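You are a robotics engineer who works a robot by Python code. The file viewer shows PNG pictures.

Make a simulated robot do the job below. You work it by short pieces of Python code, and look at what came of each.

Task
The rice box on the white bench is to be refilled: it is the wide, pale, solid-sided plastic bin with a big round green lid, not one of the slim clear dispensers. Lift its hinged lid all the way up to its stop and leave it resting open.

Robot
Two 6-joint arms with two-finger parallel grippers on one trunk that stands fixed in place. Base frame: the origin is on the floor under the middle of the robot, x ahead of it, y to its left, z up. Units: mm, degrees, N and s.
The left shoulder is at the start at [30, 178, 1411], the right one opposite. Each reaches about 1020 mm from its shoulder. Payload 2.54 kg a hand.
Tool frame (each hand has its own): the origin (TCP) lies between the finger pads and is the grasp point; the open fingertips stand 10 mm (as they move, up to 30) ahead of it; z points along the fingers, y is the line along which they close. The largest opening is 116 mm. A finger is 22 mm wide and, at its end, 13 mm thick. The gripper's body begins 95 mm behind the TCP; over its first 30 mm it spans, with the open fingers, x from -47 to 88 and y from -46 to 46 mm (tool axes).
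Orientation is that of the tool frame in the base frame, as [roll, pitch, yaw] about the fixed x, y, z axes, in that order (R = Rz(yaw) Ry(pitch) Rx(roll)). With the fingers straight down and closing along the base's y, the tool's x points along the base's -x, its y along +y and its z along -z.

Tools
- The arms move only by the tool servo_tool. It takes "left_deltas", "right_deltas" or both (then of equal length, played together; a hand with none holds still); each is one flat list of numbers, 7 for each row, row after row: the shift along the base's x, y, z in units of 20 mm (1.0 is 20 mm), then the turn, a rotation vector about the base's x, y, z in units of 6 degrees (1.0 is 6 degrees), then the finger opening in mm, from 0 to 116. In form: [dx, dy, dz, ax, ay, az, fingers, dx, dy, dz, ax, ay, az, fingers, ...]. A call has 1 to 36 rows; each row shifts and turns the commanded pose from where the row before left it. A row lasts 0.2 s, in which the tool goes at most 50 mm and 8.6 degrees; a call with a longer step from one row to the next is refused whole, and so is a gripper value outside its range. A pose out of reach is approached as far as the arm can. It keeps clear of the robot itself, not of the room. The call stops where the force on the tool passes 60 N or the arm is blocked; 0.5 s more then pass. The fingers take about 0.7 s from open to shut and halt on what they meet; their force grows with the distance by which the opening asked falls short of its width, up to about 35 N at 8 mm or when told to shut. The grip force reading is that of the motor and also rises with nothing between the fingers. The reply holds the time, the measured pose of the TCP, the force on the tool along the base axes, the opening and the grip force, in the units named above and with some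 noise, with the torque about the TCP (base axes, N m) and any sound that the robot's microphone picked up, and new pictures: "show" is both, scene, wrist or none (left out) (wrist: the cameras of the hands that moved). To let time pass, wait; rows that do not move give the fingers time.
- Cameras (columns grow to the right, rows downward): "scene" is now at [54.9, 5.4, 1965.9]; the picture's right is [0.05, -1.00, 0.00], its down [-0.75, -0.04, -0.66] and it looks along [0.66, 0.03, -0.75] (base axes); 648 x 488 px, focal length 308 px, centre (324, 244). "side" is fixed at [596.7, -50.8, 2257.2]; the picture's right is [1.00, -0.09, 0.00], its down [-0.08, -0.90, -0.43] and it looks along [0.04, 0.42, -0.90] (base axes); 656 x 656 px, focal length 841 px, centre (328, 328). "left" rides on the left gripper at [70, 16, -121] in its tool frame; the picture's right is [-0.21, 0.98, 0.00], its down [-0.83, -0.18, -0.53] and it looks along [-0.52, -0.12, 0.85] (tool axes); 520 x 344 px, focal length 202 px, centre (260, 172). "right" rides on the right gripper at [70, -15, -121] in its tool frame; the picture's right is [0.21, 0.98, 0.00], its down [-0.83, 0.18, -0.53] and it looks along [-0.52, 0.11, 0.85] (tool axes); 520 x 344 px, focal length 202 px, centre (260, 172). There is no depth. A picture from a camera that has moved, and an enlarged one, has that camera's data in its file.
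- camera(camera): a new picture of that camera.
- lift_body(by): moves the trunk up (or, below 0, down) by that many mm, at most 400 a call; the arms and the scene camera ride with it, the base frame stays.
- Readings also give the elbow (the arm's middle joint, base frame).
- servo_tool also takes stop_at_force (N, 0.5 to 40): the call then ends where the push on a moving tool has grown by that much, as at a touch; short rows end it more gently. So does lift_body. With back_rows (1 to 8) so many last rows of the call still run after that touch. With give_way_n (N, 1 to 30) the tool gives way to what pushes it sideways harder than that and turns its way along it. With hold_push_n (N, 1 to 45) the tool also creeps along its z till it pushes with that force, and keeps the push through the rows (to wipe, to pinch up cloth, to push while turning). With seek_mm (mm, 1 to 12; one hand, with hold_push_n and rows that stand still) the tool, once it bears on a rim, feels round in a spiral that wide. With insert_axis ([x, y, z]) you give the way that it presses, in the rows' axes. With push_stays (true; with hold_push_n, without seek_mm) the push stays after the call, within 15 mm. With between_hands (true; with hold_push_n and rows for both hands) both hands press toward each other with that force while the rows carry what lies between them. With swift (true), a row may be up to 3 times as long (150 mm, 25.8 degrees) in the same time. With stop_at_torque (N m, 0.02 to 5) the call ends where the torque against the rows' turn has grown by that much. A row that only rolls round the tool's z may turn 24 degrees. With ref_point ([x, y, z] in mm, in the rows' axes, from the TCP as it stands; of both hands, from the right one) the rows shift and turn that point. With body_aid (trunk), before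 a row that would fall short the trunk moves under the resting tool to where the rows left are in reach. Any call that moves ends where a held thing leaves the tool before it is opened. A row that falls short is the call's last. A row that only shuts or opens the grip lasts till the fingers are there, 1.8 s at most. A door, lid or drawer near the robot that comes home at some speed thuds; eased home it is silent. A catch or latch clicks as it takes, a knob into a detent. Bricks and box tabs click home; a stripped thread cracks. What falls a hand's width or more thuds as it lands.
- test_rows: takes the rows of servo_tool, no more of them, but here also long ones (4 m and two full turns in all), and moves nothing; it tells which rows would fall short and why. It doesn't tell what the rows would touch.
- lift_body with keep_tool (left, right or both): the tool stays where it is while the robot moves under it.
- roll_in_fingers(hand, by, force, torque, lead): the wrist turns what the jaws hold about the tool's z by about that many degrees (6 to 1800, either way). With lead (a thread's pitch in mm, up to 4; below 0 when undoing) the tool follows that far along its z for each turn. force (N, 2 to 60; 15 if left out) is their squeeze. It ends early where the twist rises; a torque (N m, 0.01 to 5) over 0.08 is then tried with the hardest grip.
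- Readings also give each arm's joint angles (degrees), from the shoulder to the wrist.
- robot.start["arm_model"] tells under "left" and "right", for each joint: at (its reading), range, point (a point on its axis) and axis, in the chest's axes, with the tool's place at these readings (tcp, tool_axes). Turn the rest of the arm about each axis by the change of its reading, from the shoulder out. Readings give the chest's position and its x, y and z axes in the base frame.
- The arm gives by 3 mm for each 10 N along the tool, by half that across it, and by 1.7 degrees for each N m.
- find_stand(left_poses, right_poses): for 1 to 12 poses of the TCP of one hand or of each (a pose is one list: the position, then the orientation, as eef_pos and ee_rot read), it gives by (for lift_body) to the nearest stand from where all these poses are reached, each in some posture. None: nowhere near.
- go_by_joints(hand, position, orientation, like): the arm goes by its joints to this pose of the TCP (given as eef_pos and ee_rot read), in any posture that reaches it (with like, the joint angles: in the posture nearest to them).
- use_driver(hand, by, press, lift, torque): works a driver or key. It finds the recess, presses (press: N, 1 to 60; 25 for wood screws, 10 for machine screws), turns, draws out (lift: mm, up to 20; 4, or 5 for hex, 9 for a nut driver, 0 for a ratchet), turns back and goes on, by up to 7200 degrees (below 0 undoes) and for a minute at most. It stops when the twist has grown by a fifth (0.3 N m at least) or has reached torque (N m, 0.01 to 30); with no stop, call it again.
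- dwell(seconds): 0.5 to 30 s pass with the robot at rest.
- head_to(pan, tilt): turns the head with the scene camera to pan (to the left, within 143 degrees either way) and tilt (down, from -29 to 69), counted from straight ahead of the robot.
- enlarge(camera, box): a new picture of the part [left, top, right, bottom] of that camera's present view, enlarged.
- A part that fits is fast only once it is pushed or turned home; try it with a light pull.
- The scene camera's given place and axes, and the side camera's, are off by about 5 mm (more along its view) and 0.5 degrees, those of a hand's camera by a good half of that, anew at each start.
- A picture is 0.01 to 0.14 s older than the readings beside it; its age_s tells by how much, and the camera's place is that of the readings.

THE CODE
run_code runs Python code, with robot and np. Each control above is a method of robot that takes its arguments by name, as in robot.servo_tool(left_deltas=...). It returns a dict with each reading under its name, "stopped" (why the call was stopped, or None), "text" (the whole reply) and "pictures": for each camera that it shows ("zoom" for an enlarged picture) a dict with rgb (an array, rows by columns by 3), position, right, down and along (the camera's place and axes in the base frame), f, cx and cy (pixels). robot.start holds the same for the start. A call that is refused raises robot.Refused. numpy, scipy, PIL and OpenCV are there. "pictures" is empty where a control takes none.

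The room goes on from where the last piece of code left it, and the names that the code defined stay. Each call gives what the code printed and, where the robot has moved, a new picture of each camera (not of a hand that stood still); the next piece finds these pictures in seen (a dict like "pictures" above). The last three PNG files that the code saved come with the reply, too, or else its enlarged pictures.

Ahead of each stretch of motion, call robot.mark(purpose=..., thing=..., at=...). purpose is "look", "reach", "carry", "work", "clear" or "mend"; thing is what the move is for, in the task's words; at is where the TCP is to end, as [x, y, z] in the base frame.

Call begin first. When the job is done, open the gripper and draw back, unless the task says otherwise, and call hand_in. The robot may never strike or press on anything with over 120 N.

Request:
begin()

```text
The code runs in /workdir/runs/start0.
clock: 0.0
left_eef_pos: [414.0, 367.5, 1674.6]
left_ee_rot: [-180.0, -0.1, 180.0]
left_ft_force: [0.5, -0.2, -0.3]
left_moment: [0.02, -0.01, 0.01]
left_opening: 116.0
left_gripper_force: 0.0
left_joint angles: [26.5, 6.5, 0.0, 60.6, 0.0, 89.9, -26.5]
left_elbow: [65.3, 195.4, 1762.2]
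right_eef_pos: [429.6, -31.1, 1584.5]
right_ee_rot: [-180.0, -0.1, -179.9]
right_ft_force: [0.2, -0.5, 0.3]
right_moment: [-0.01, 0.0, 0.03]
right_opening: 116.0
right_gripper_force: 0.0
right_joint angles: [-20.3, 0.5, 0.0, 78.0, 0.0, 89.9, 20.3]
right_elbow: [31.1, -175.8, 1762.6]
trunk travel left (down, up): [-458.0, 82.0]
chest position: [2.9, 0.9, 1409.0]
chest axes: [[1.0, 0.0, -0.002], [0.0, 1.0, -0.0008], [0.002, 0.0008, 1.0]]
head pan, tilt: [2.7, 48.3]
at 0 s; pictures: scene, right, left, side
```

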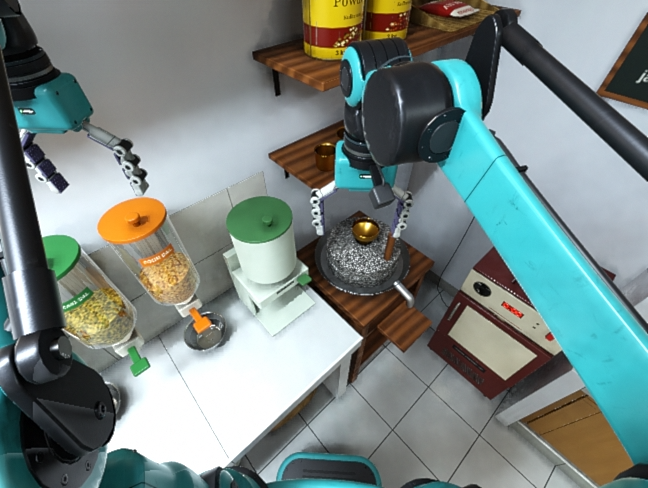

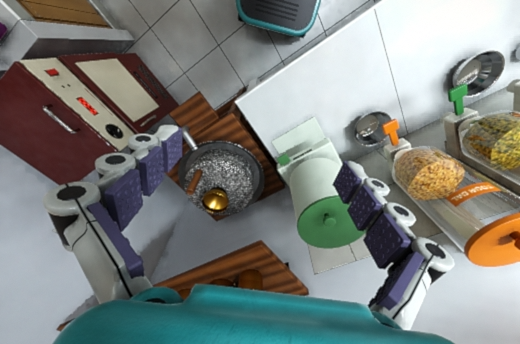

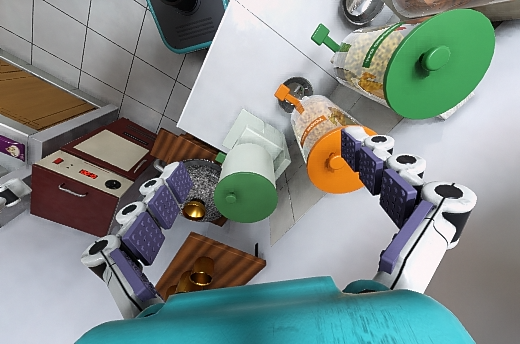

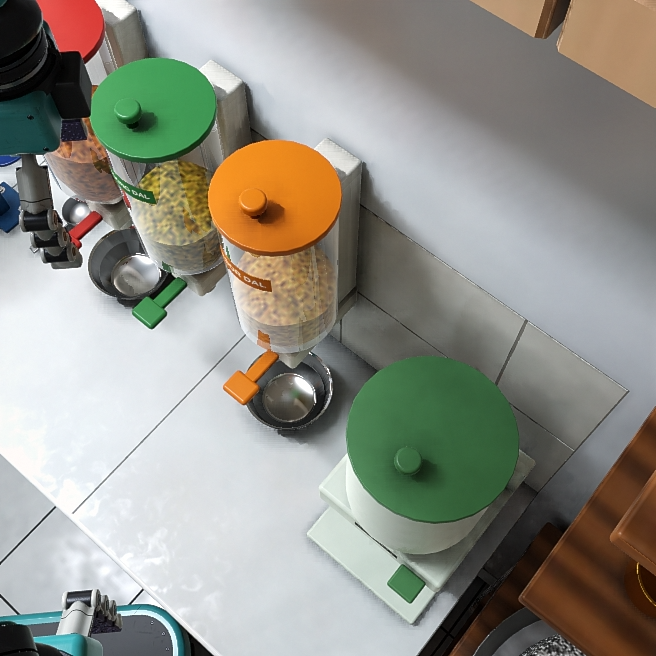

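```python
from PIL import Image
print(robot.start.keys())
P0=robot.start['pictures']
for k,v in P0.items():
    print(k,{a:(b if a!='rgb' else b.shape) for a,b in v.items()})
Z={}
for c,b in [('side',[300,330,560,640]),('scene',[205,180,335,340]),('left',[195,120,305,240])]:
    r=robot.enlarge(camera=c,box=b); Z[c]=r['pictures']['zoom']; print(r['text'])
print(robot.start['arm_model'])
```

```text
dict_keys(['stopped', 'text', 'clock', 'left_eef_pos', 'left_ee_rot', 'left_ft_force', 'left_moment', 'left_opening', 'left_gripper_force', 'left_joint angles', 'left_elbow', 'right_eef_pos', 'right_ee_rot', 'right_ft_force', 'right_moment', 'right_opening', 'right_gripper_force', 'right_joint angles', 'right_elbow', 'trunk travel left (down, up)', 'chest position', 'chest axes', 'head pan, tilt', 'pictures', 'arm_model'])
scene {'position': array([  54.9,    5.4, 1965.9]), 'right': array([ 4.690e-02, -9.989e-01,  7.000e-04]), 'down': array([-0.7469, -0.0355, -0.664 ]), 'along': array([ 0.6633,  0.0306, -0.7477]), 'f': 307.8, 'cx': 324.0, 'cy': 244.0, 'age_s': 0.111, 'rgb': (488, 648, 3)}
right {'position': array([ 360.6,  -46. , 1705.9]), 'right': array([-0.2164,  0.9763, -0.0021]), 'down': array([0.8258, 0.1842, 0.533 ]), 'along': array([ 0.5208,  0.1136, -0.8461]), 'f': 201.9, 'cx': 260.0, 'cy': 172.0, 'age_s': 0.091, 'rgb': (344, 520, 3)}
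left {'position': array([ 343.9,  384.5, 1796.7]), 'right': array([ 2.142e-01,  9.768e-01, -5.000e-04]), 'down': array([ 0.8262, -0.1809,  0.5336]), 'along': array([ 0.5212, -0.1147, -0.8457]), 'f': 201.9, 'cx': 260.0, 'cy': 172.0, 'age_s': 0.089, 'rgb': (344, 520, 3)}
side {'position': array([ 596.7,  -50.8, 2257.2]), 'right': array([ 0.9962, -0.0866,  0.    ]), 'down': array([-0.0783, -0.9012, -0.4262]), 'along': array([ 0.0369,  0.4246, -0.9046]), 'f': 841.4, 'cx': 328.0, 'cy': 328.0, 'age_s': 0.088, 'rgb': (656, 656, 3)}
2.12 times; it has an f, cx and cy of its own
3.05 times; it has an f, cx and cy of its own
2.87 times; it has an f, cx and cy of its own
{'left': {'at': [26.54, 6.48, 0.0, 60.63, 0.02, 89.94, -26.54], 'range': [[-129.0, 129.0], [-52.0, 84.0], [0.0, 0.0], [28.0, 167.0], [-164.0, 164.0], [-115.0, 115.0], [-172.0, 172.0]], 'point': [[27.5, 177.1, -162.2], [27.1, 177.0, 1.5], [37.6, 182.3, 106.9], [62.1, 194.6, 352.9], [316.2, 321.5, 513.6], [405.7, 366.2, 513.8], [405.9, 366.3, 448.8]], 'axis': [[-0.002, -0.0008, 1.0], [0.0, 0.0, 0.0], [0.0, 0.0, 0.0], [0.0, 0.0, 0.0], [-0.8946, -0.4468, -0.0022], [-0.4468, 0.8946, -0.0006], [-0.0031, -0.0009, 1.0]], 'slides': [False, False, False, False, False, False, False], 'tcp': [406.5, 366.4, 268.8], 'tool_axes': [[-1.0, -0.0001, -0.0031], [0.0, 1.0, 0.0009], [0.0031, 0.0009, -1.0]]}, 'right': {'at': [-20.28, 0.49, 0.0, 78.02, -0.02, 89.94, 20.28], 'range': [[-129.0, 129.0], [-52.0, 84.0], [0.0, 0.0], [28.0, 167.0], [-164.0, 164.0], [-115.0, 115.0], [-172.0, 172.0]], 'point': [[27.5, -179.1, -162.5], [27.1, -179.2, 1.2], [27.8, -179.0, 107.3], [29.3, -178.5, 354.8], [328.6, -67.8, 423.3], [422.4, -33.2, 423.5], [422.6, -33.1, 358.5]], 'axis': [[0.002, 0.0008, -1.0], [0.0, 0.0, 0.0], [0.0, 0.0, 0.0], [0.0, 0.0, 0.0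], [0.938, 0.3467, 0.0022], [-0.3467, 0.938, -0.0004], [0.0031, 0.0008, -1.0]], 'slides': [False, False, False, False, False, False, False], 'tcp': [423.2, -33.0, 178.5], 'tool_axes': [[-1.0, 0.0, -0.0031], [0.0, 1.0, 0.0008], [0.0031, 0.0008, -1.0]]}}
at 0 s; pictures: 002_zoom.png, 003_zoom.png, 004_zoom.png
```

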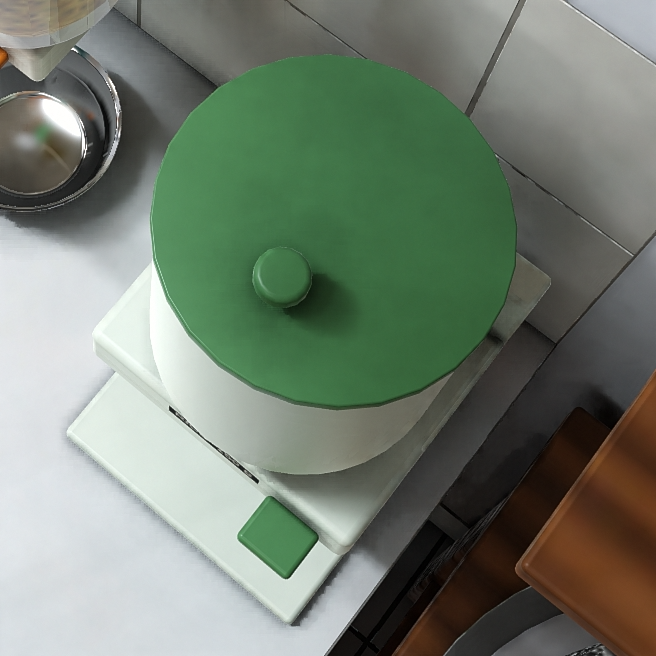

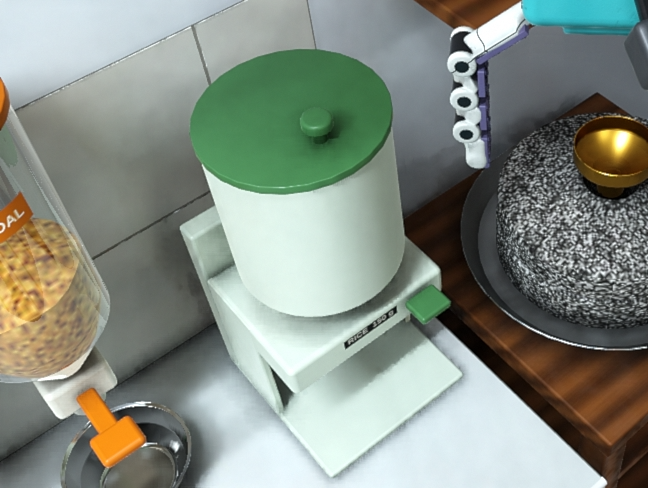

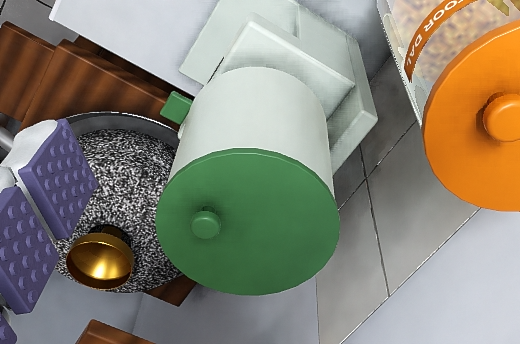

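```python
def ray(p,u,v):
    d=p['along']+p['right']*(u-p['cx'])/p['f']+p['down']*(v-p['cy'])/p['f']
    return np.array(p['position'],float),d/np.linalg.norm(d)
def tri(obs):
    A=np.zeros((3,3));b=np.zeros(3)
    rs=[ray(*o) for o in obs]
    for o,d in rs:
        M=np.eye(3)-np.outer(d,d);A+=M;b+=M@o
    x=np.linalg.solve(A,b)
    return x.round(1),[round(float(np.linalg.norm(np.cross(x-o,d))),1) for o,d in rs]
def onz(p,u,v,z):
    o,d=ray(p,u,v);return o+d*(z-o[2])/d[2]
def proj(p,x):
    x=np.array(x)-p['position'];z=x@p['along']
    return np.stack([p['cx']+p['f']*(x@p['right'])/z,p['cy']+p['f']*(x@p['down'])/z],-1)
print('knob top',tri([(Z['side'],282,275),(Z['scene'],316,118),(Z['left'],205,225)]))
print('base FL',tri([(Z['side'],67,432),(Z['scene'],333,474)]))
print('base FR',tri([(Z['side'],290,622),(Z['scene'],462,374)]))
print('mid FL',tri([(Z['side'],94,334),(Z['scene'],295,376)]))
print('mid FR',tri([(Z['side'],340,546),(Z['scene'],440,268)]))
Z2={}
for c,b in [('side',[350,405,460,515]),('scene',[220,190,305,254]),('right',[280,170,380,260])]:
    r=robot.enlarge(camera=c,box=b); Z2[c]=r['pictures']['zoom']; print(r['text'])
```

```text
knob top (array([ 712.7,  210.8, 1324. ]), [2.8, 6.1, 4.0])
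base FL (array([585.8, 238.5, 810.5]), [5.9, 5.9])
base FR (array([746.2,  80.2, 804.1]), [5.4, 5.4])
mid FL (array([ 611.7,  263.4, 1011. ]), [7.1, 7.1])
mid FR (array([ 762.5,  104. , 1029. ]), [5.2, 5.2])
5.96 times; it has an f, cx and cy of its own
7.62 times; it has an f, cx and cy of its own
3.82 times; it has an f, cx and cy of its own
at 0 s; pictures: 005_zoom.png, 006_zoom.png, 007_zoom.png
```

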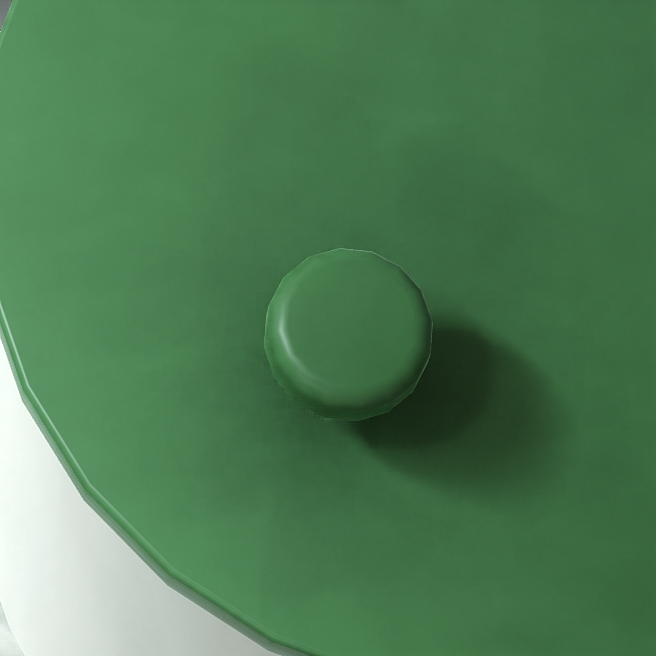

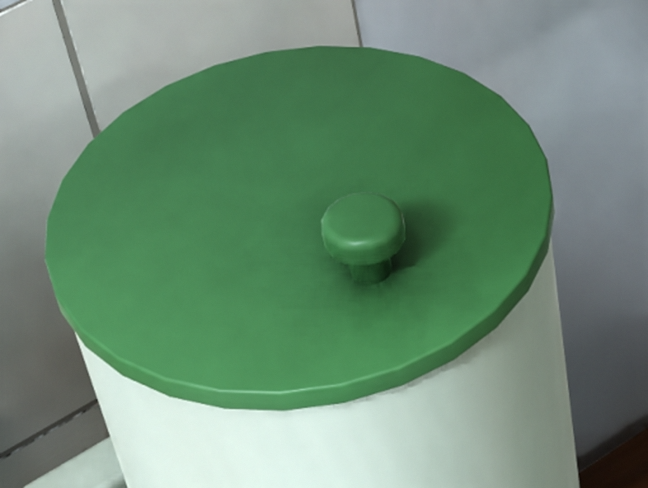

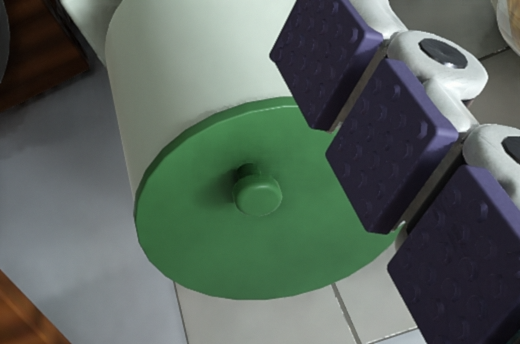

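```python
import cv2
from scipy.optimize import least_squares
obs=[(Z2['side'],349,326),(Z2['scene'],363,218),(Z['left'],205,225),(Z2['right'],259,199)]
print('knob top',tri(obs))
import itertools
for i,j in itertools.combinations(range(4),2): print(i,j,tri([obs[i],obs[j]]))
rim={'side':(Z['side'],[(151,220),(165,157),(216,89),(289,57),(330,55),(405,73),(468,116),(510,186),(517,255),(489,335),(418,390),(335,405),(254,385),(189,333),(155,263)]),
'scene':(Z2['scene'],[(46,255),(62,188),(131,113),(227,62),(322,46),(414,55),(497,92),(546,157),(551,218),(502,299),(415,358),(336,382),(230,391),(132,364),(64,312)]),
'left':(Z['left'],[(156,217),(172,178),(215,155),(256,151),(299,163),(331,192),(340,225),(329,260),(294,287),(249,295),(205,284),(170,256)]),
'right':(Z2['right'],[(137,215),(150,174),(201,131),(280,105),(141,247),(178,284),(249,300),(332,283),(382,251)])}
def circ(pts):
    A=np.c_[2*pts[:,0],2*pts[:,1],np.ones(len(pts))];s=np.linalg.lstsq(A,(pts[:,:2]**2).sum(1),rcond=None)[0]
    r=np.sqrt(s[2]+s[0]**2+s[1]**2);return s[:2],r,np.std(np.linalg.norm(pts[:,:2]-s[:2],axis=1))
for z in (1280,1290,1300,1310):
    print(z)
    for (k,(p,uv)),o in zip(rim.items(),obs):
        c,r,e=circ(np.array([onz(p,u,v,z) for u,v in uv]))
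        print('  ',k,c.round(1),round(r,1),round(e,1),'knob rel',[(onz(*o,z+h)[:2]-c).round(1) for h in (24,30,36)])
for nm,pts in [('benchedge',[(0,453),(213,655)]),('wall/bench',[(341,341),(537,494)]),('seam',[(74,513),(243,338)])]:
    a,b=[onz(P0['side'],u,v,800) for u,v in pts];print(nm,a.round(),b.round(),np.degrees(np.arctan2(*(b-a)[1::-1])))
a,b=[onz(P0['scene'],u,v,800) for u,v in [(232,460),(362,339)]];print(a.round(),b.round(),np.degrees(np.arctan2(*(b-a)[1::-1])))
print('tile top corner',tri([(P0['side'],628,390),(P0['scene'],263,172),(P0['right'],314,274),(P0['left'],271,246)]))
print('shelf corner',tri([(P0['side'],520,599),(P0['right'],262,240),(P0['left'],192,232)]))
print('shelf corner back',tri([(P0['scene'],269,154),(P0['left'],266,262)]))
```

```text
knob top (array([ 709.9,  212.3, 1326.8]), [1.8, 8.8, 3.3, 6.5])
0 1 (array([ 711. ,  207.4, 1332.2]), [3.8, 3.8])
0 2 (array([ 711.6,  213.7, 1321.4]), [1.0, 1.0])
0 3 (array([ 710.7,  217.2, 1322.5]), [3.3, 3.3])
1 2 (array([ 720.4,  208.8, 1316. ]), [4.6, 4.6])
1 3 (array([ 673.7,  192.4, 1364.8]), [1.8, 1.8])
2 3 (array([ 704.3,  216. , 1329.1]), [0.4, 0.4])
1280
   side [750.5 253.9] 104.9 0.5 knob rel [array([-36. , -34.5]), array([-36.8, -36.2]), array([-37.5, -37.9])]
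   scene [769.5 246.7] 105.6 1.2 knob rel [array([-30.4, -34.5]), array([-36.6, -36.3]), array([-42.8, -38.2])]
   left [758.5 246.2] 106.7 1.0 knob rel [array([-34.4, -39.4]), array([-39. , -37.3]), array([-43.7, -35.1])]
   right [758.6 266.4] 107.5 0.5 knob rel [array([-31.9, -33.1]), array([-37.4, -37.3]), array([-42.8, -41.4])]
1290
   side [748.9 250.7] 103.8 0.5 knob rel [array([-35.7, -34.2]), array([-36.4, -35.9]), array([-37.2, -37.6])]
   scene [759.1 243.1] 104.0 1.1 knob rel [array([-30.3, -34.1]), array([-36.5, -36. ]), array([-42.7, -37.8])]
   left [750.5 248.9] 104.6 1.0 knob rel [array([-34.1, -38.5]), array([-38.7, -36.3]), array([-43.4, -34.2])]
   right [749.2 259.1] 105.0 0.5 knob rel [array([-31.7, -32.7]), array([-37.1, -36.9]), array([-42.6, -41.1])]
1300
   side [747.3 247.6] 102.7 0.5 knob rel [array([-35.4, -33.9]), array([-36.1, -35.6]), array([-36.8, -37.3])]
   scene [748.7 239.6] 102.5 1.1 knob rel [array([-30.2, -33.7]), array([-36.4, -35.6]), array([-42.6, -37.4])]
   left [742.5 251.6] 102.6 1.0 knob rel [array([-33.8, -37.6]), array([-38.4, -35.4]), array([-43.1, -33.2])]
   right [739.9 251.8] 102.5 0.5 knob rel [array([-31.4, -32.3]), array([-36.9, -36.5]), array([-42.4, -40.7])]
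1310
   side [745.8 244.5] 101.7 0.5 knob rel [array([-35. , -33.6]), array([-35.8, -35.3]), array([-36.5, -37. ])]
   scene [738.3 236.1] 100.9 1.1 knob rel [array([-30.2, -33.3]), array([-36.4, -35.2]), array([-42.6, -37. ])]
   left [734.5 254.3] 100.5 0.9 knob rel [array([-33.5, -36.6]), array([-38.1, -34.5]), array([-42.7, -32.3])]
   right [730.6 244.4] 99.9 0.5 knob rel [array([-31.2, -32. ]), array([-36.7, -36.1]), array([-42.1, -40.3])]
benchedge [ 50. 438. 800.] [420.  67. 800.] -45.08514653623673
wall/bench [678. 604. 800.] [993. 281. 800.] -45.71372577001392
seam [186. 318. 800.] [493. 626. 800.] 45.15668326508701
[175. 298. 800.] [ 592. -121.  800.] -45.17353145183422
tile top corner (array([ 993.5,  283.6, 1292.8]), [2.8, 9.6, 6.0, 2.0])
shelf corner (array([ 806.6,   53.4, 1336.4]), [3.2, 4.8, 2.2])
shelf corner back (array([1041.9,  255. , 1331.7]), [7.2, 7.2])
at 0 s; pictures: none, as the robot has not moved
```

```python
Z3={}
for k,c,b in [('a','side',[0,0,280,280]),('b','scene',[290,20,520,250]),('c','scene',[0,0,220,220])]:
    r=robot.enlarge(camera=c,box=b); Z3[k]=r['pictures']['zoom']
n=np.array([1,1,0])/2**.5; h=np.array([1,-1,0])/2**.5; ez=np.array([0,0,1.])
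def nh(x): x=np.array(x); return np.round([x@n,x@h,x[2]],1)
def onn(p,u,v,N):
    o,d=ray(p,u,v);return o+d*(N-o@n)/(d@n)
print('lid',nh([745,250,1297]))
print('orange knob',nh(tri([(P0['side'],253,199),(P0['scene'],132,215),(P0['left'],336,163)])[0]))
for uv in [(470,0),(535,38),(558,48),(656,106),(628,390),(527,320),(362,205)]: print(uv,nh(onn(P0['side'],*uv,910)))
for uv in [(252,53),(269,154),(263,172),(229,187)]: print(uv,nh(onn(P0['scene'],*uv,910)))
x=tri([(P0['side'],611,538),(P0['scene'],323,85)]);print('upper shelf corner',x,nh(x[0]))
```

```text
lid [ 703.6  350.  1297. ]
orange knob [ 736.    55.1 1471.2]
(470, 0) [ 910.   181.5 1708.2]
(535, 38) [ 910.   250.4 1708.3]
(558, 48) [ 910.   273.  1711.7]
(656, 106) [ 910.   368.8 1710.9]
(628, 390) [ 910.   501.2 1285.3]
(527, 320) [ 910.   351.3 1284.3]
(362, 205) [ 910.    78.6 1284.1]
(252, 53) [ 910.   548.2 1672.1]
(269, 154) [ 910.   554.  1344.4]
(263, 172) [ 910.   516.8 1283.8]
(229, 187) [ 910.   373.2 1289.1]
upper shelf corner (array([ 797.9,   44.5, 1679.6]), [2.1, 2.1]) [ 595.7  532.7 1679.6]
at 0 s; pictures: 008_zoom.png, 009_zoom.png, 010_zoom.png
```

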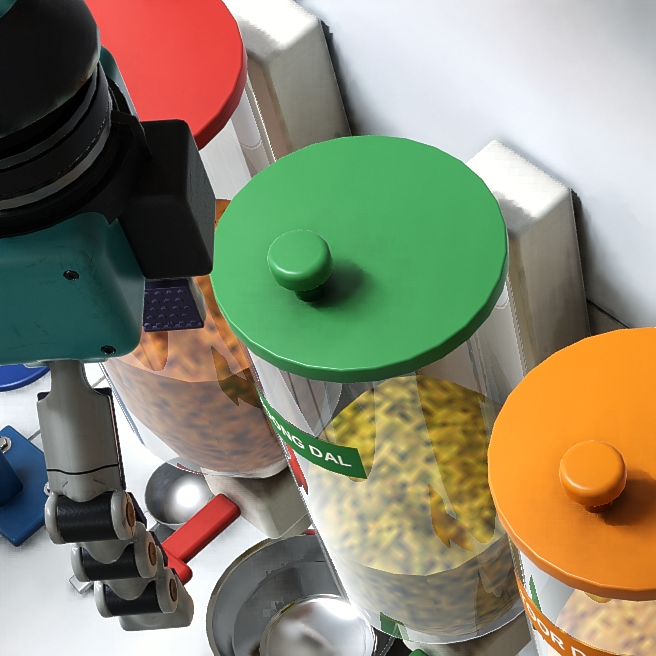

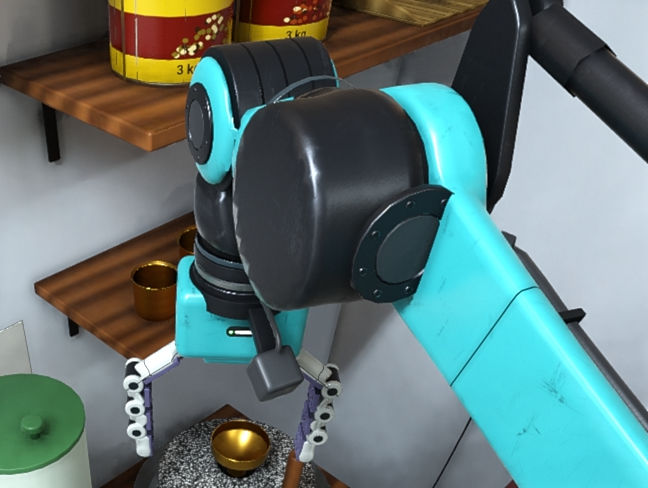

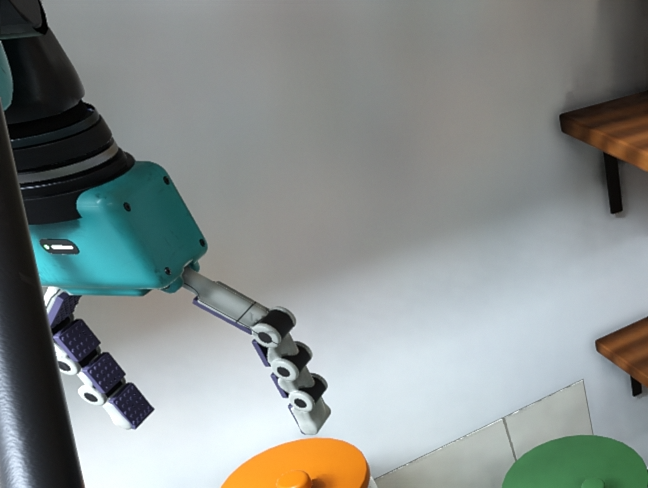

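```python
from scipy.spatial.transform import Rotation as Rot
S=robot.start
def RR(e): return Rot.from_euler('xyz',e,degrees=True).as_matrix()
Rl=RR(S['left_ee_rot']);pl=np.array(S['left_eef_pos'])
def ontool(p,u,v,R,t,ax,val):
    o,d=ray(p,u,v);o=R.T@(o-t);d=R.T@d
    return (o+d*(val-o[ax])/d[ax]).round(1)
for y in (-46,-30,-15,0,15,30):
    print(y,[ontool(Z3['a'],*uv,Rl,pl,1,y) for uv in [(185,121),(215,272),(150,279),(142,121),(140,345),(110,215)]])
for y in (-65,-75,-85):
    print(y,[ontool(Z3['a'],*uv,Rl,pl,1,y) for uv in [(122,628),(190,626),(46,515),(133,515),(95,595),(175,592),(40,400),(110,395)]])
r=robot.enlarge(camera='side',box=[20,20,130,130]);Z3['d']=r['pictures']['zoom']
Image.fromarray((255*(Z3['d']['rgb']/255.)**0.5).astype('uint8')).save('box.png')
def Rtool(phi):
    p=np.radians(phi);z=n*np.cos(p)-ez*np.sin(p);y=-h;x=np.cross(y,z);return np.c_[x,y,z]
def eul(R): return Rot.from_matrix(R).as_euler('xyz',degrees=True)
def W(N,H,z): return N*n+H*h+z*ez
def rows(p0,R0,poses):
    out=[]
    for p,R,g in poses:
        out+=list((p-p0)/20)+list(Rot.from_matrix(R@R0.T).as_rotvec(degrees=True)/6)+[g];p0,R0=p,R
    return [float(x) for x in out]
Hn,Hz,Hh=806,1292,351
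def kn(th,a=154,b=28):
    t=np.radians(th);return W(Hn-a*np.cos(t)+b*np.sin(t),Hh,Hz+a*np.sin(t)+b*np.cos(t))
pr=np.array(S['right_eef_pos']);Rr=RR(S['right_ee_rot'])
poses=[(kn(0)-90*Rtool(40)[:,2],Rtool(40),60)]+[(kn(t)-15*Rtool(40+t*0.42)[:,2],Rtool(40+t*.42),60) for t in range(0,101,10)]
print(robot.test_rows(right_deltas=rows(pr,Rr,poses))['text'])
```

```text
-46 [array([ -66.5,  -46. , -201.3]), array([ -59.6,  -46. , -143.6]), array([ -41.2,  -46. , -142.5]), array([ -56. ,  -46. , -202.2]), array([ -30.4,  -46. , -114. ]), array([ -38.1,  -46. , -169.1])]
-30 [array([ -61.5,  -30. , -184.9]), array([ -54.3,  -30. , -124.7]), array([ -35.2,  -30. , -123.5]), array([ -50.6,  -30. , -185.8]), array([-23.9, -30. , -93.8]), array([ -31.9,  -30. , -151.3])]
-15 [array([ -56.9,  -15. , -169.5]), array([ -49.4,  -15. , -107. ]), array([ -29.6,  -15. , -105.8]), array([ -45.5,  -15. , -170.5]), array([-17.8, -15. , -74.9]), array([ -26.1,  -15. , -134.6])]
0 [array([ -52.2,    0. , -154.1]), array([-44.5,   0. , -89.3]), array([-23.9,  -0. , -88. ]), array([ -40.4,   -0. , -155.2]), array([-11.7,   0. , -56. ]), array([ -20.3,    0. , -117.9])]
15 [array([ -47.6,   15. , -138.7]), array([-39.6,  15. , -71.6]), array([-18.2,  15. , -70.3]), array([ -35.4,   15. , -139.8]), array([ -5.6,  15. , -37.1]), array([ -14.6,   15. , -101.3])]
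30 [array([ -43. ,   30. , -123.3]), array([-34.6,  30. , -53.9]), array([-12.6,  30. , -52.6]), array([ -30.3,   30. , -124.5]), array([  0.5,  30. , -18.2]), array([ -8.8,  30. , -84.6])]
-65 [array([ 11.4, -65. ,  14.6]), array([-11.4, -65. ,  16.6]), array([ 13.8, -65. , -57.9]), array([-12.2, -65. , -54.4]), array([ 13.7, -65. ,  -8.4]), array([-12.5, -65. ,  -6.5]), array([  -3.5,  -65. , -116.3]), array([ -23.4,  -65. , -116.4])]
-75 [array([  6. , -75. ,  -2.3]), array([-16.2, -75. ,  -0.3]), array([  8.3, -75. , -72.8]), array([-17. , -75. , -69.4]), array([  8.2, -75. , -24.6]), array([-17.3, -75. , -22.8]), array([  -8.6,  -75. , -129.5]), array([ -27.9,  -75. , -129.6])]
-85 [array([  0.5, -85. , -19.3]), array([-21.1, -85. , -17.3]), array([  2.8, -85. , -87.6]), array([-21.8, -85. , -84.3]), array([  2.6, -85. , -40.9]), array([-22. , -85. , -39.2]), array([ -13.6,  -85. , -142.8]), array([ -32.4,  -85. , -142.8])]
right hand would fall short: row 8, 9, 10, 11, 12 (row 8: the arm is stretched; short by 29.0 mm and 4.0 degrees; no clear posture reaches the last pose from here; with body_aid the robot looks for a place from which the rows are in reach)
at 0 s; pictures: scene, side, box.png
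```

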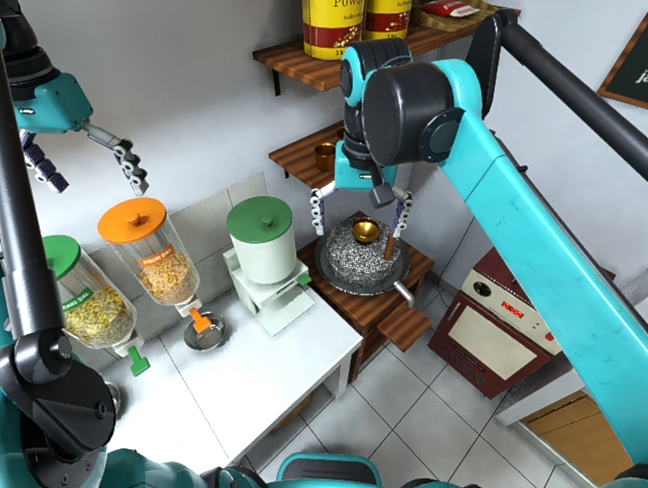

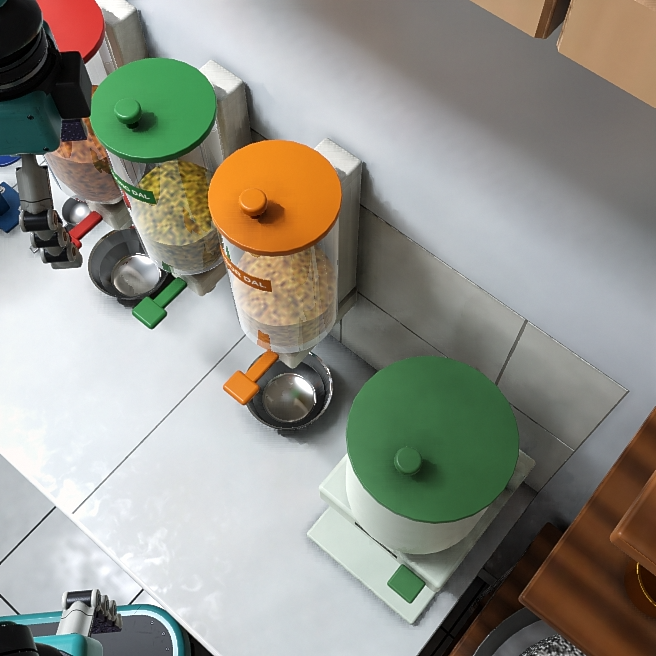

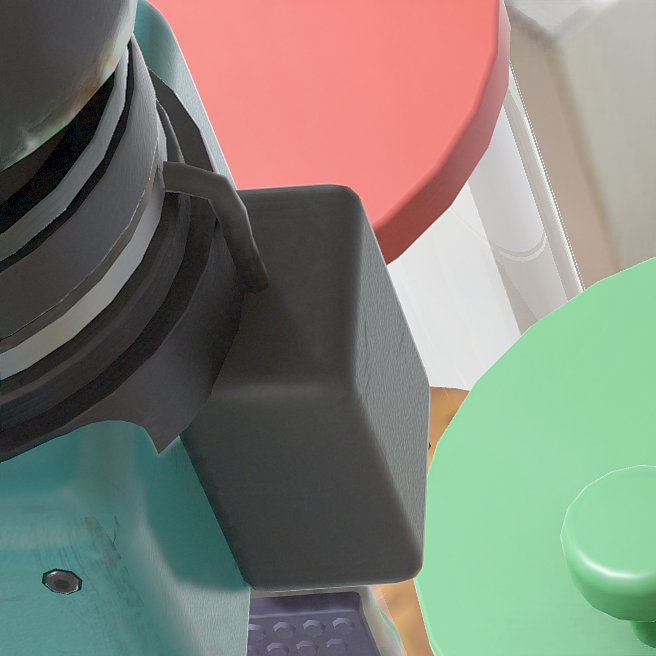

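```python
def lidax(th):
    t=np.radians(th);return -n*np.cos(t)+ez*np.sin(t), n*np.sin(t)+ez*np.cos(t)
def Rg(th,al,psi=53):
    er,eu=lidax(th);a=np.radians(al);s=np.radians(psi)
    z=np.cos(a)*(-er*np.cos(s)+h*np.sin(s))-np.sin(a)*eu
    y=-er*np.sin(s)-h*np.cos(s)
    return np.c_[np.cross(y,z),y,z]
def alpha(th): return 30-38*min(th,96)/96
def gp(th,al=None,back=16):
    R=Rg(th,alpha(th) if al is None else al);return kn(th,154,30)-back*R[:,2],R
poses=[(*gp(0,back=80),56)]+[(*gp(t),56) for t in list(range(0,91,10))+[95,100]]+[(*gp(107,-28,85),56)]
print(robot.test_rows(left_deltas=rows(pl,Rl,poses))['text'])
for p,R,g in poses:
    w=p-245*R[:,2];r=np.hypot(w[0]-30,w[1]-178)
    print(p.round(),eul(R).round(),'wrist',nh(w),'stretch',round(np.hypot(r-100,w[2]-1411)),'box',nh(p+R@[-48,15,-107]))
```

```text
every row is in reach
[ 641.  222. 1362.] [-180.   60.  172.] wrist [ 482.6  126.2 1484.5] stretch 316 box [ 581.   231.8 1457.1]
[ 696.  215. 1330.] [-180.   60.  172.] wrist [ 516.   170.5 1452.5] stretch 363 box [ 614.3  276.1 1425.1]
[ 701.  221. 1357.] [-165.   57. -175.] wrist [ 540.5  163.7 1485.6] stretch 384 box [ 635.2  270.5 1451.2]
[ 710.  231. 1382.] [-153.   53. -165.] wrist [ 568.3  157.8 1514.8] stretch 410 box [ 659.6  265.4 1473.8]
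[ 722.  243. 1404.] [-144.   47. -156.] wrist [ 598.9  152.9 1539.9] stretch 439 box [ 686.8  260.5 1492.3]
[ 736.  257. 1423.] [-138.   40. -150.] wrist [ 631.7  148.9 1560.8] stretch 471 box [ 716.2  256.1 1506.6]
[ 753.  274. 1438.] [-133.   33. -145.] wrist [ 666.1  145.9 1577.4] stretch 505 box [ 747.   252.1 1516.3]
[ 771.  292. 1450.] [-130.   26. -141.] wrist [ 701.5  143.8 1589.8] stretch 538 box [ 778.7  248.5 1521.5]
[ 790.  312. 1456.] [-128.   19. -137.] wrist [ 737.6  142.7 1598. ] stretch 572 box [ 810.4  245.4 1522.2]
[ 810.  331. 1458.] [-127.   11. -134.] wrist [ 774.1  142.6 1602.2] stretch 605 box [ 841.6  242.7 1518.5]
[ 829.  351. 1456.] [-127.    3. -131.] wrist [ 810.4  143.6 1602.3] stretch 638 box [ 871.7  240.5 1510.5]
[ 839.  360. 1452.] [-127.   -0. -129.] wrist [ 828.5  144.4 1600.9] stretch 654 box [ 886.2  239.5 1505. ]
[ 849.  370. 1448.] [-128.   -5. -129.] wrist [ 853.5  144.6 1597.9] stretch 676 box [ 903.6  239.4 1497.5]
[ 810.  399. 1485.] [-130.    1. -113.] wrist [ 782.8  118.3 1643.5] stretch 619 box [ 864.3  188.6 1543.5]
at 0 s; pictures: scene, side
```

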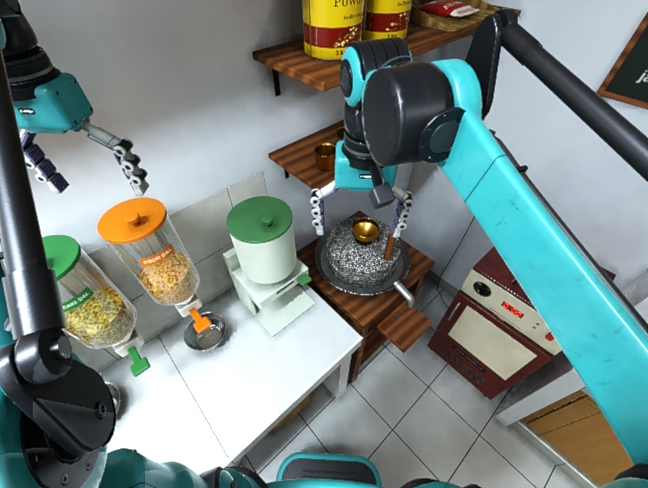

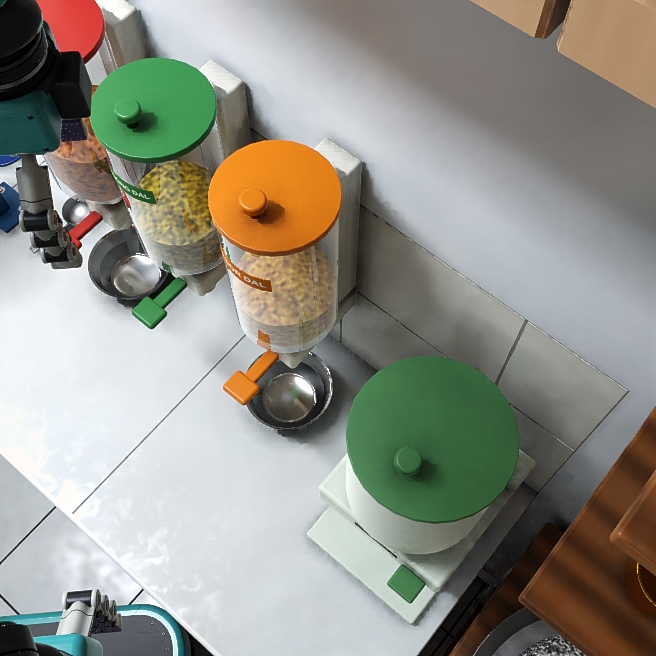

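```python
PSI=55
def gp(th,al=None,back=16):
    R=Rg(th,alpha(th) if al is None else al,PSI);return kn(th,154,30)-back*R[:,2],R
cmd=[pl.copy(),Rl.copy()]
def lin(p1,R1,g0,g1,N,p0=None,R0=None,ease=True):
    p0=cmd[0] if p0 is None else p0;R0=cmd[1] if R0 is None else R0
    rv=Rot.from_matrix(R1@R0.T).as_rotvec();out=[]
    for i in range(1,N+1):
        s=i/N
        if ease: s=0.35*s+0.65*(3*s*s-2*s**3)
        out.append((p0+(p1-p0)*s,Rot.from_rotvec(rv*s).as_matrix()@R0,g0+(g1-g0)*i/N))
    return out
def go(poses,**k):
    r=robot.servo_tool(left_deltas=rows(cmd[0],cmd[1],poses),**k)
    if r['stopped']: cmd[:]=[np.array(r['left_eef_pos']),RR(r['left_ee_rot'])]
    else: cmd[:]=[poses[-1][0],poses[-1][1]]
    print(r['text']);print('cmd',cmd[0].round(1),eul(cmd[1]).round(1));return r
p1,R1=gp(0,back=85)
robot.mark(purpose='reach',thing='knob of the rice box lid',at=[float(x) for x in p1])
r1=go(lin(p1,R1,116,54,13))
```

```text
clock: 4.0
left_eef_pos: [634.5, 225.4, 1365.0]
left_ee_rot: [-179.6, 59.9, 170.4]
left_ft_force: [0.8, 0.3, -0.1]
left_moment: [-0.03, 0.03, -0.02]
left_opening: 54.4
left_gripper_force: 0.0
left_joint angles: [12.1, 16.7, 0.0, 142.2, 33.1, 36.7, -38.9]
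left_elbow: [125.6, 201.8, 1748.6]
right_eef_pos: [429.4, -31.4, 1584.8]
right_ee_rot: [-179.9, -0.1, -179.9]
right_ft_force: [-0.1, 0.3, 0.5]
right_moment: [-0.01, 0.02, 0.0]
right_opening: 116.0
right_gripper_force: 0.1
right_joint angles: [-20.3, 0.5, 0.0, 78.0, -0.1, 90.0, 20.3]
right_elbow: [31.1, -175.8, 1762.6]
left joints allow a turn about the tool's z of: [130.0, -210.0]
trunk travel left (down, up): [-458.0, 82.0]
chest position: [3.0, 0.5, 1409.0]
chest axes: [[1.0, 0.0, -0.0021], [0.0, 1.0, -0.0005], [0.0021, 0.0005, 1.0]]
head pan, tilt: [2.7, 48.3]
cmd [ 636.7  225.6 1364.5] [180.  60. 170.]
at 4 s; pictures: scene, left, side
```

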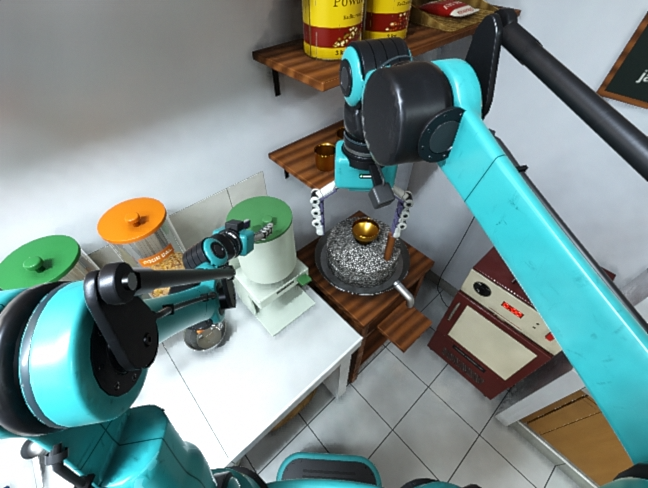

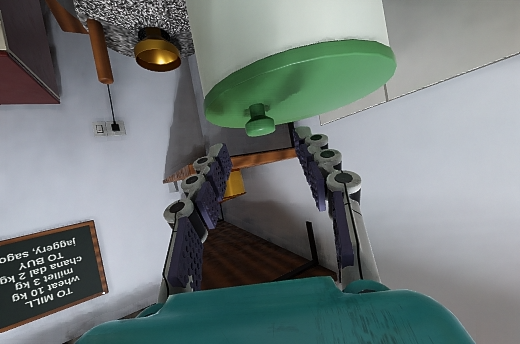

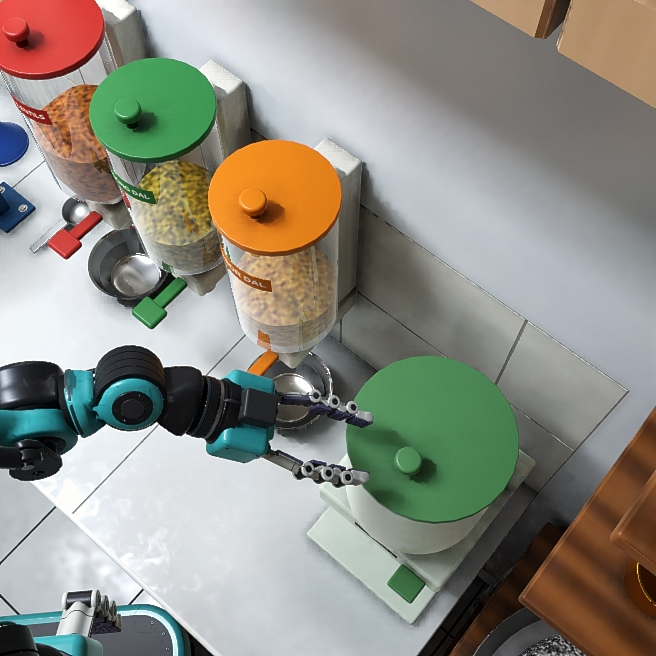

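```python
P1=dict(seen)
Z4={}
for k,c,b in [('a','left',[180,20,410,172]),('b','left',[180,95,350,207]),('c','side',[250,350,440,540])]:
    r=robot.enlarge(camera=c,box=b); Z4[k]=r['pictures']['zoom']
```

```text
at 4 s; pictures: 018_zoom.png, 019_zoom.png, 020_zoom.png
```

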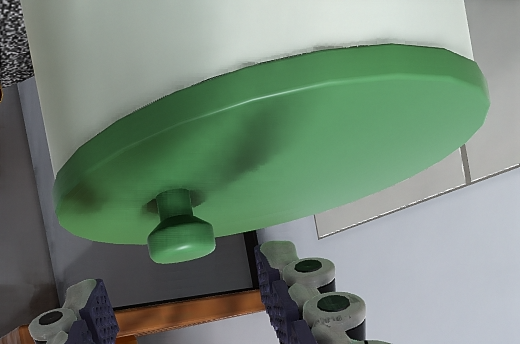

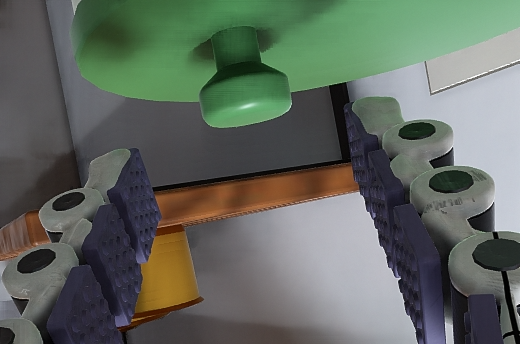

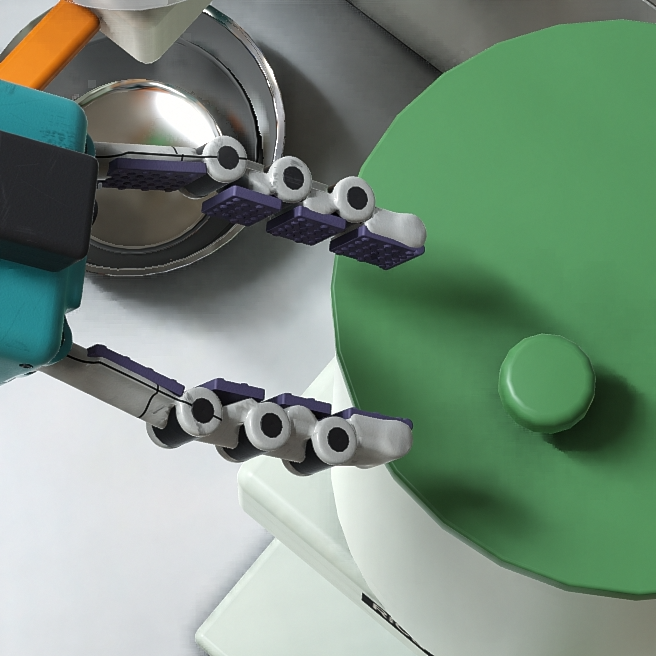

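```python
pm=np.array(r1['left_eef_pos']);Rm=RR(r1['left_ee_rot'])
print('pads side',[ontool(Z4['c'],*uv,Rm,pm,1,27.2) for uv in [(424,253),(360,233),(331,251),(388,269),(345,226),(298,213)]])
print('pads hand +y',[ontool(Z4['b'],*uv,Rm,pm,1,27.2) for uv in [(346,104),(365,137),(353,178),(370,151),(388,180)]])
print('pads hand -y',[ontool(Z4['b'],*uv,Rm,pm,1,-27.2) for uv in [(138,149),(122,188),(160,215)]])
print('knob top',tri([(Z4['b'],247,113),(Z2['side'],349,326)]),tri([(Z4['b'],247,113),(Z['left'],205,225)]),tri([(Z4['b'],247,113),(Z2['right'],259,199)]))
rimn=[(57,222),(85,238),(140,245),(225,234),(312,215),(400,183),(462,147),(484,120),(490,101),(481,86),(445,75),(380,73),(320,84),(250,99),(180,125),(120,155),(75,188)]
for z in (1290,1293,1296,1299,1302):
    c,r,e=circ(np.array([onz(Z4['a'],u,v,z) for u,v in rimn]));print(z,c.round(1),round(r,1),round(e,1),'stem base',onz(Z4['b'],234,37,z).round(1))
o,d=ray(Z4['b'],245,98);dist=np.linalg.norm(np.array([710,213,1320])-o)
print('knob width',dist*np.arccos(ray(Z4['b'],200,103)[1]@ray(Z4['b'],291,92)[1]))
for v in (26,60,76,98,104):
    o,d=ray(Z4['b'],234+(v-26)*.15,v);rad=9 if v<70 else 16
    t=(np.linalg.norm(np.array([710,213])-o[:2])-rad)/np.linalg.norm(d[:2]);print(v,(o+t*d).round(1))
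a=onz(Z4['a'],250,99,1296);o,d=ray(Z4['a'],243,68);print('lid bottom',o+d*np.linalg.norm(a[:2]-o[:2])/np.linalg.norm(d[:2]))
for ob in [(P0['side'],628,390),(P0['right'],314,274),(P0['left'],271,246)]:
    x=tri([(Z4['b'],431,94),ob]);print('tile corner',nh(x[0]),x[1])
```

```text
pads side [array([-18.4,  27.2,  28.4]), array([-20. ,  27.2,   3.1]), array([ 1.4, 27.2,  5.3]), array([ 3.3, 27.2, 28.4]), array([-22.3,  27.2,  -3.8]), array([-22.1,  27.2, -21.1])]
pads hand +y [array([20.1, 27.2,  3.6]), array([ 24.4,  27.2, -23.6]), array([-2.1, 27.2, 12.1]), array([ 23.9,  27.2, -28.3]), array([ 27.1,  27.2, -44.8])]
pads hand -y [array([  7.4, -27.2,  34.2]), array([  8.2, -27.2,   9.9]), array([-13.7, -27.2,  33.9])]
knob top (array([ 711.3,  212. , 1329.2]), [0.2, 0.2]) (array([ 703.8,  215. , 1330.2]), [1.3, 1.3]) (array([ 701.9,  214.4, 1330.9]), [0.2, 0.2])
1290 [787.4 245.5] 120.1 2.2 stem base [ 752.3  201.8 1290. ]
1293 [776.  246.3] 115.4 2.2 stem base [ 742.3  204.3 1293. ]
1296 [764.7 247.1] 110.6 2.1 stem base [ 732.3  206.8 1296. ]
1299 [753.3 247.9] 105.9 2.0 stem base [ 722.3  209.4 1299. ]
1302 [741.9 248.6] 101.1 1.9 stem base [ 712.3  211.9 1302. ]
knob width 31.97879592597617
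26 [ 701.3  215.3 1301.8]
60 [ 701.2  215.  1313.1]
76 [ 694.4  216.5 1320.1]
98 [ 694.3  216.3 1327.2]
104 [ 694.3  216.2 1329.2]
lid bottom [ 653.39555743  257.35686984 1285.83992783]
tile corner [ 902.5  500.8 1298.5] [0.4, 0.4]
tile corner [ 892.7  492.4 1300. ] [0.1, 0.1]
tile corner [ 897.6  494.7 1298.9] [1.7, 1.7]
at 4 s; pictures: none, as the robot has not moved
```

```python
K=np.array([709,210.4,1326.5]);Hn=K@n+154;Hh=K@h;Hz=K[2]-30
print(Hn,Hh,Hz)
p2,R2=gp(0)
robot.mark(purpose='reach',thing='knob of the rice box lid',at=[float(x) for x in p2])
r2=go(lin(p2,R2,54,54,6)+[(p2,R2,27)]+[(p2,R2,27)]*2)
Z5={}
for k,c,b in [('a','left',[130,60,430,258]),('c','side',[330,345,530,545])]:
    r=robot.enlarge(camera=c,box=b); Z5[k]=r['pictures']['zoom']
```

```text
804.1139746229118 352.56344109961253 1296.5
clock: 6.7
left_eef_pos: [694.5, 214.4, 1335.5]
left_ee_rot: [-179.9, 60.2, 170.2]
left_ft_force: [-1.9, 2.3, 0.4]
left_mean force: [-1.58, 2.63, 0.01]
left_moment: [0.02, -0.03, 0.0]
left_opening: 31.9
left_gripper_force: 13.9
left_joint angles: [9.0, 27.6, 0.0, 143.9, 29.5, 34.7, -34.6]
left_elbow: [194.9, 204.2, 1726.2]
right_eef_pos: [429.6, -30.6, 1584.8]
right_ee_rot: [-179.9, -0.1, -179.9]
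right_ft_force: [-0.7, 0.1, 0.1]
right_mean force: [-0.23, 0.09, 0.08]
right_moment: [-0.03, -0.01, 0.01]
right_opening: 116.0
right_gripper_force: 0.1
right_joint angles: [-20.3, 0.5, 0.0, 77.9, -0.1, 90.0, 20.3]
right_elbow: [31.1, -175.8, 1762.6]
left joints allow a turn about the tool's z of: [130.0, -200.0]
trunk travel left (down, up): [-458.0, 82.0]
chest position: [3.3, 1.3, 1409.0]
chest axes: [[1.0, 0.0, -0.0024], [-0.0001, 1.0, -0.001], [0.0024, 0.001, 1.0]]
head pan, tilt: [2.7, 48.3]
cmd [ 695.4  212.8 1334.5] [180.  60. 170.]
at 7 s; pictures: scene, left, side, 022_zoom.png, 023_zoom.png
```

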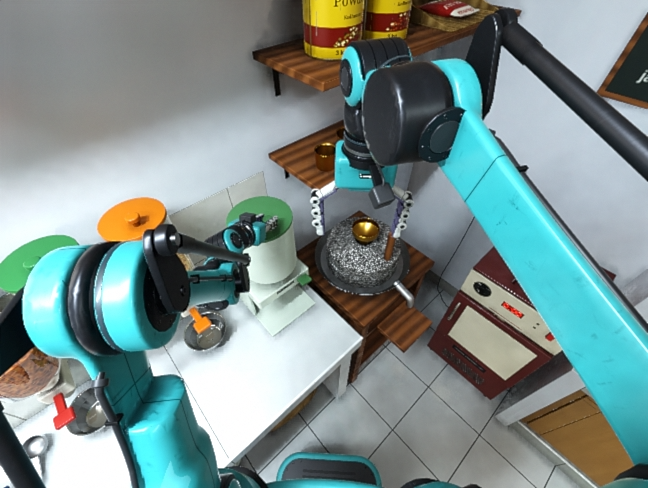

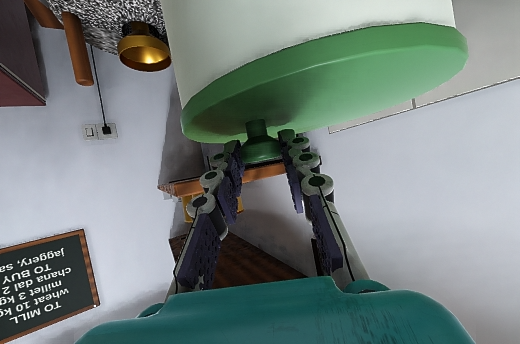

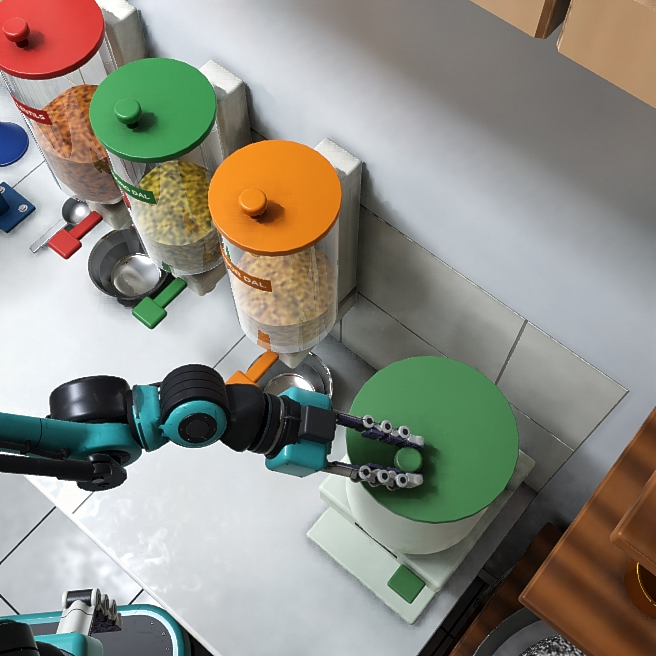

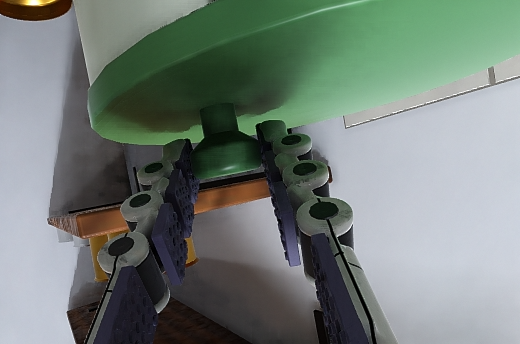

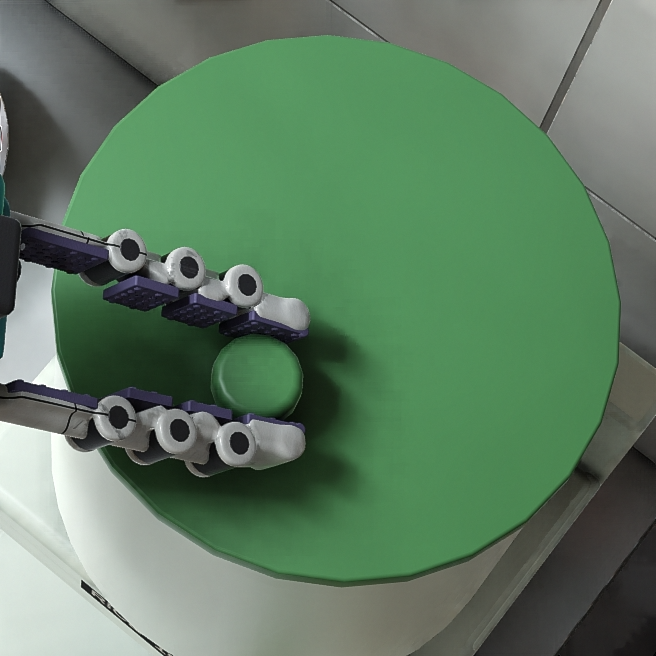

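```python
K=K+[-0.4,0.8,0];Hn=K@n+154;Hh=K@h
pe,_=gp(35)
robot.mark(purpose='work',thing='hinged lid of the rice box',at=[float(x) for x in pe])
r3=go([(*gp(t),27) for t in np.arange(2.5,35.1,2.5)]+[(*gp(35),27)]*2,stop_at_force=14)
Z6={}
for k,c,b in [('c','side',[330,310,580,560]),('s','scene',[205,140,335,270])]:
    r=robot.enlarge(camera=c,box=b); Z6[k]=r['pictures']['zoom']
```

```text
clock: 11.2
left_eef_pos: [724.9, 248.6, 1420.6]
left_ee_rot: [-138.9, 43.8, -153.5]
left_ft_force: [-5.5, -0.8, 2.3]
left_mean force: [-5.29, -1.31, 2.36]
left_moment: [-0.1, 0.17, -0.06]
left_opening: 31.9
left_gripper_force: 13.4
left_joint angles: [17.3, 25.6, 0.0, 122.1, 46.3, 51.6, -25.0]
left_elbow: [178.4, 223.6, 1730.2]
right_eef_pos: [429.2, -30.6, 1584.4]
right_ee_rot: [-179.9, -0.1, -179.9]
right_ft_force: [0.2, -0.2, -0.4]
right_mean force: [-0.23, 0.52, 0.24]
right_moment: [-0.02, 0.01, 0.02]
right_opening: 116.0
right_gripper_force: 0.1
right_joint angles: [-20.3, 0.6, 0.0, 78.0, 0.0, 90.0, 20.3]
right_elbow: [31.1, -175.8, 1762.6]
left joints allow a turn about the tool's z of: [140.0, -190.0]
trunk travel left (down, up): [-458.0, 82.0]
chest position: [2.0, 0.2, 1409.7]
chest axes: [[1.0, 0.0, -0.0014], [0.0, 1.0, -0.0006], [0.0014, 0.0006, 1.0]]
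head pan, tilt: [2.7, 48.3]
cmd [ 728.3  248.7 1418.1] [-139.2   44.1 -153.5]
at 11 s; pictures: scene, left, side, 026_zoom.png, 027_zoom.png
```

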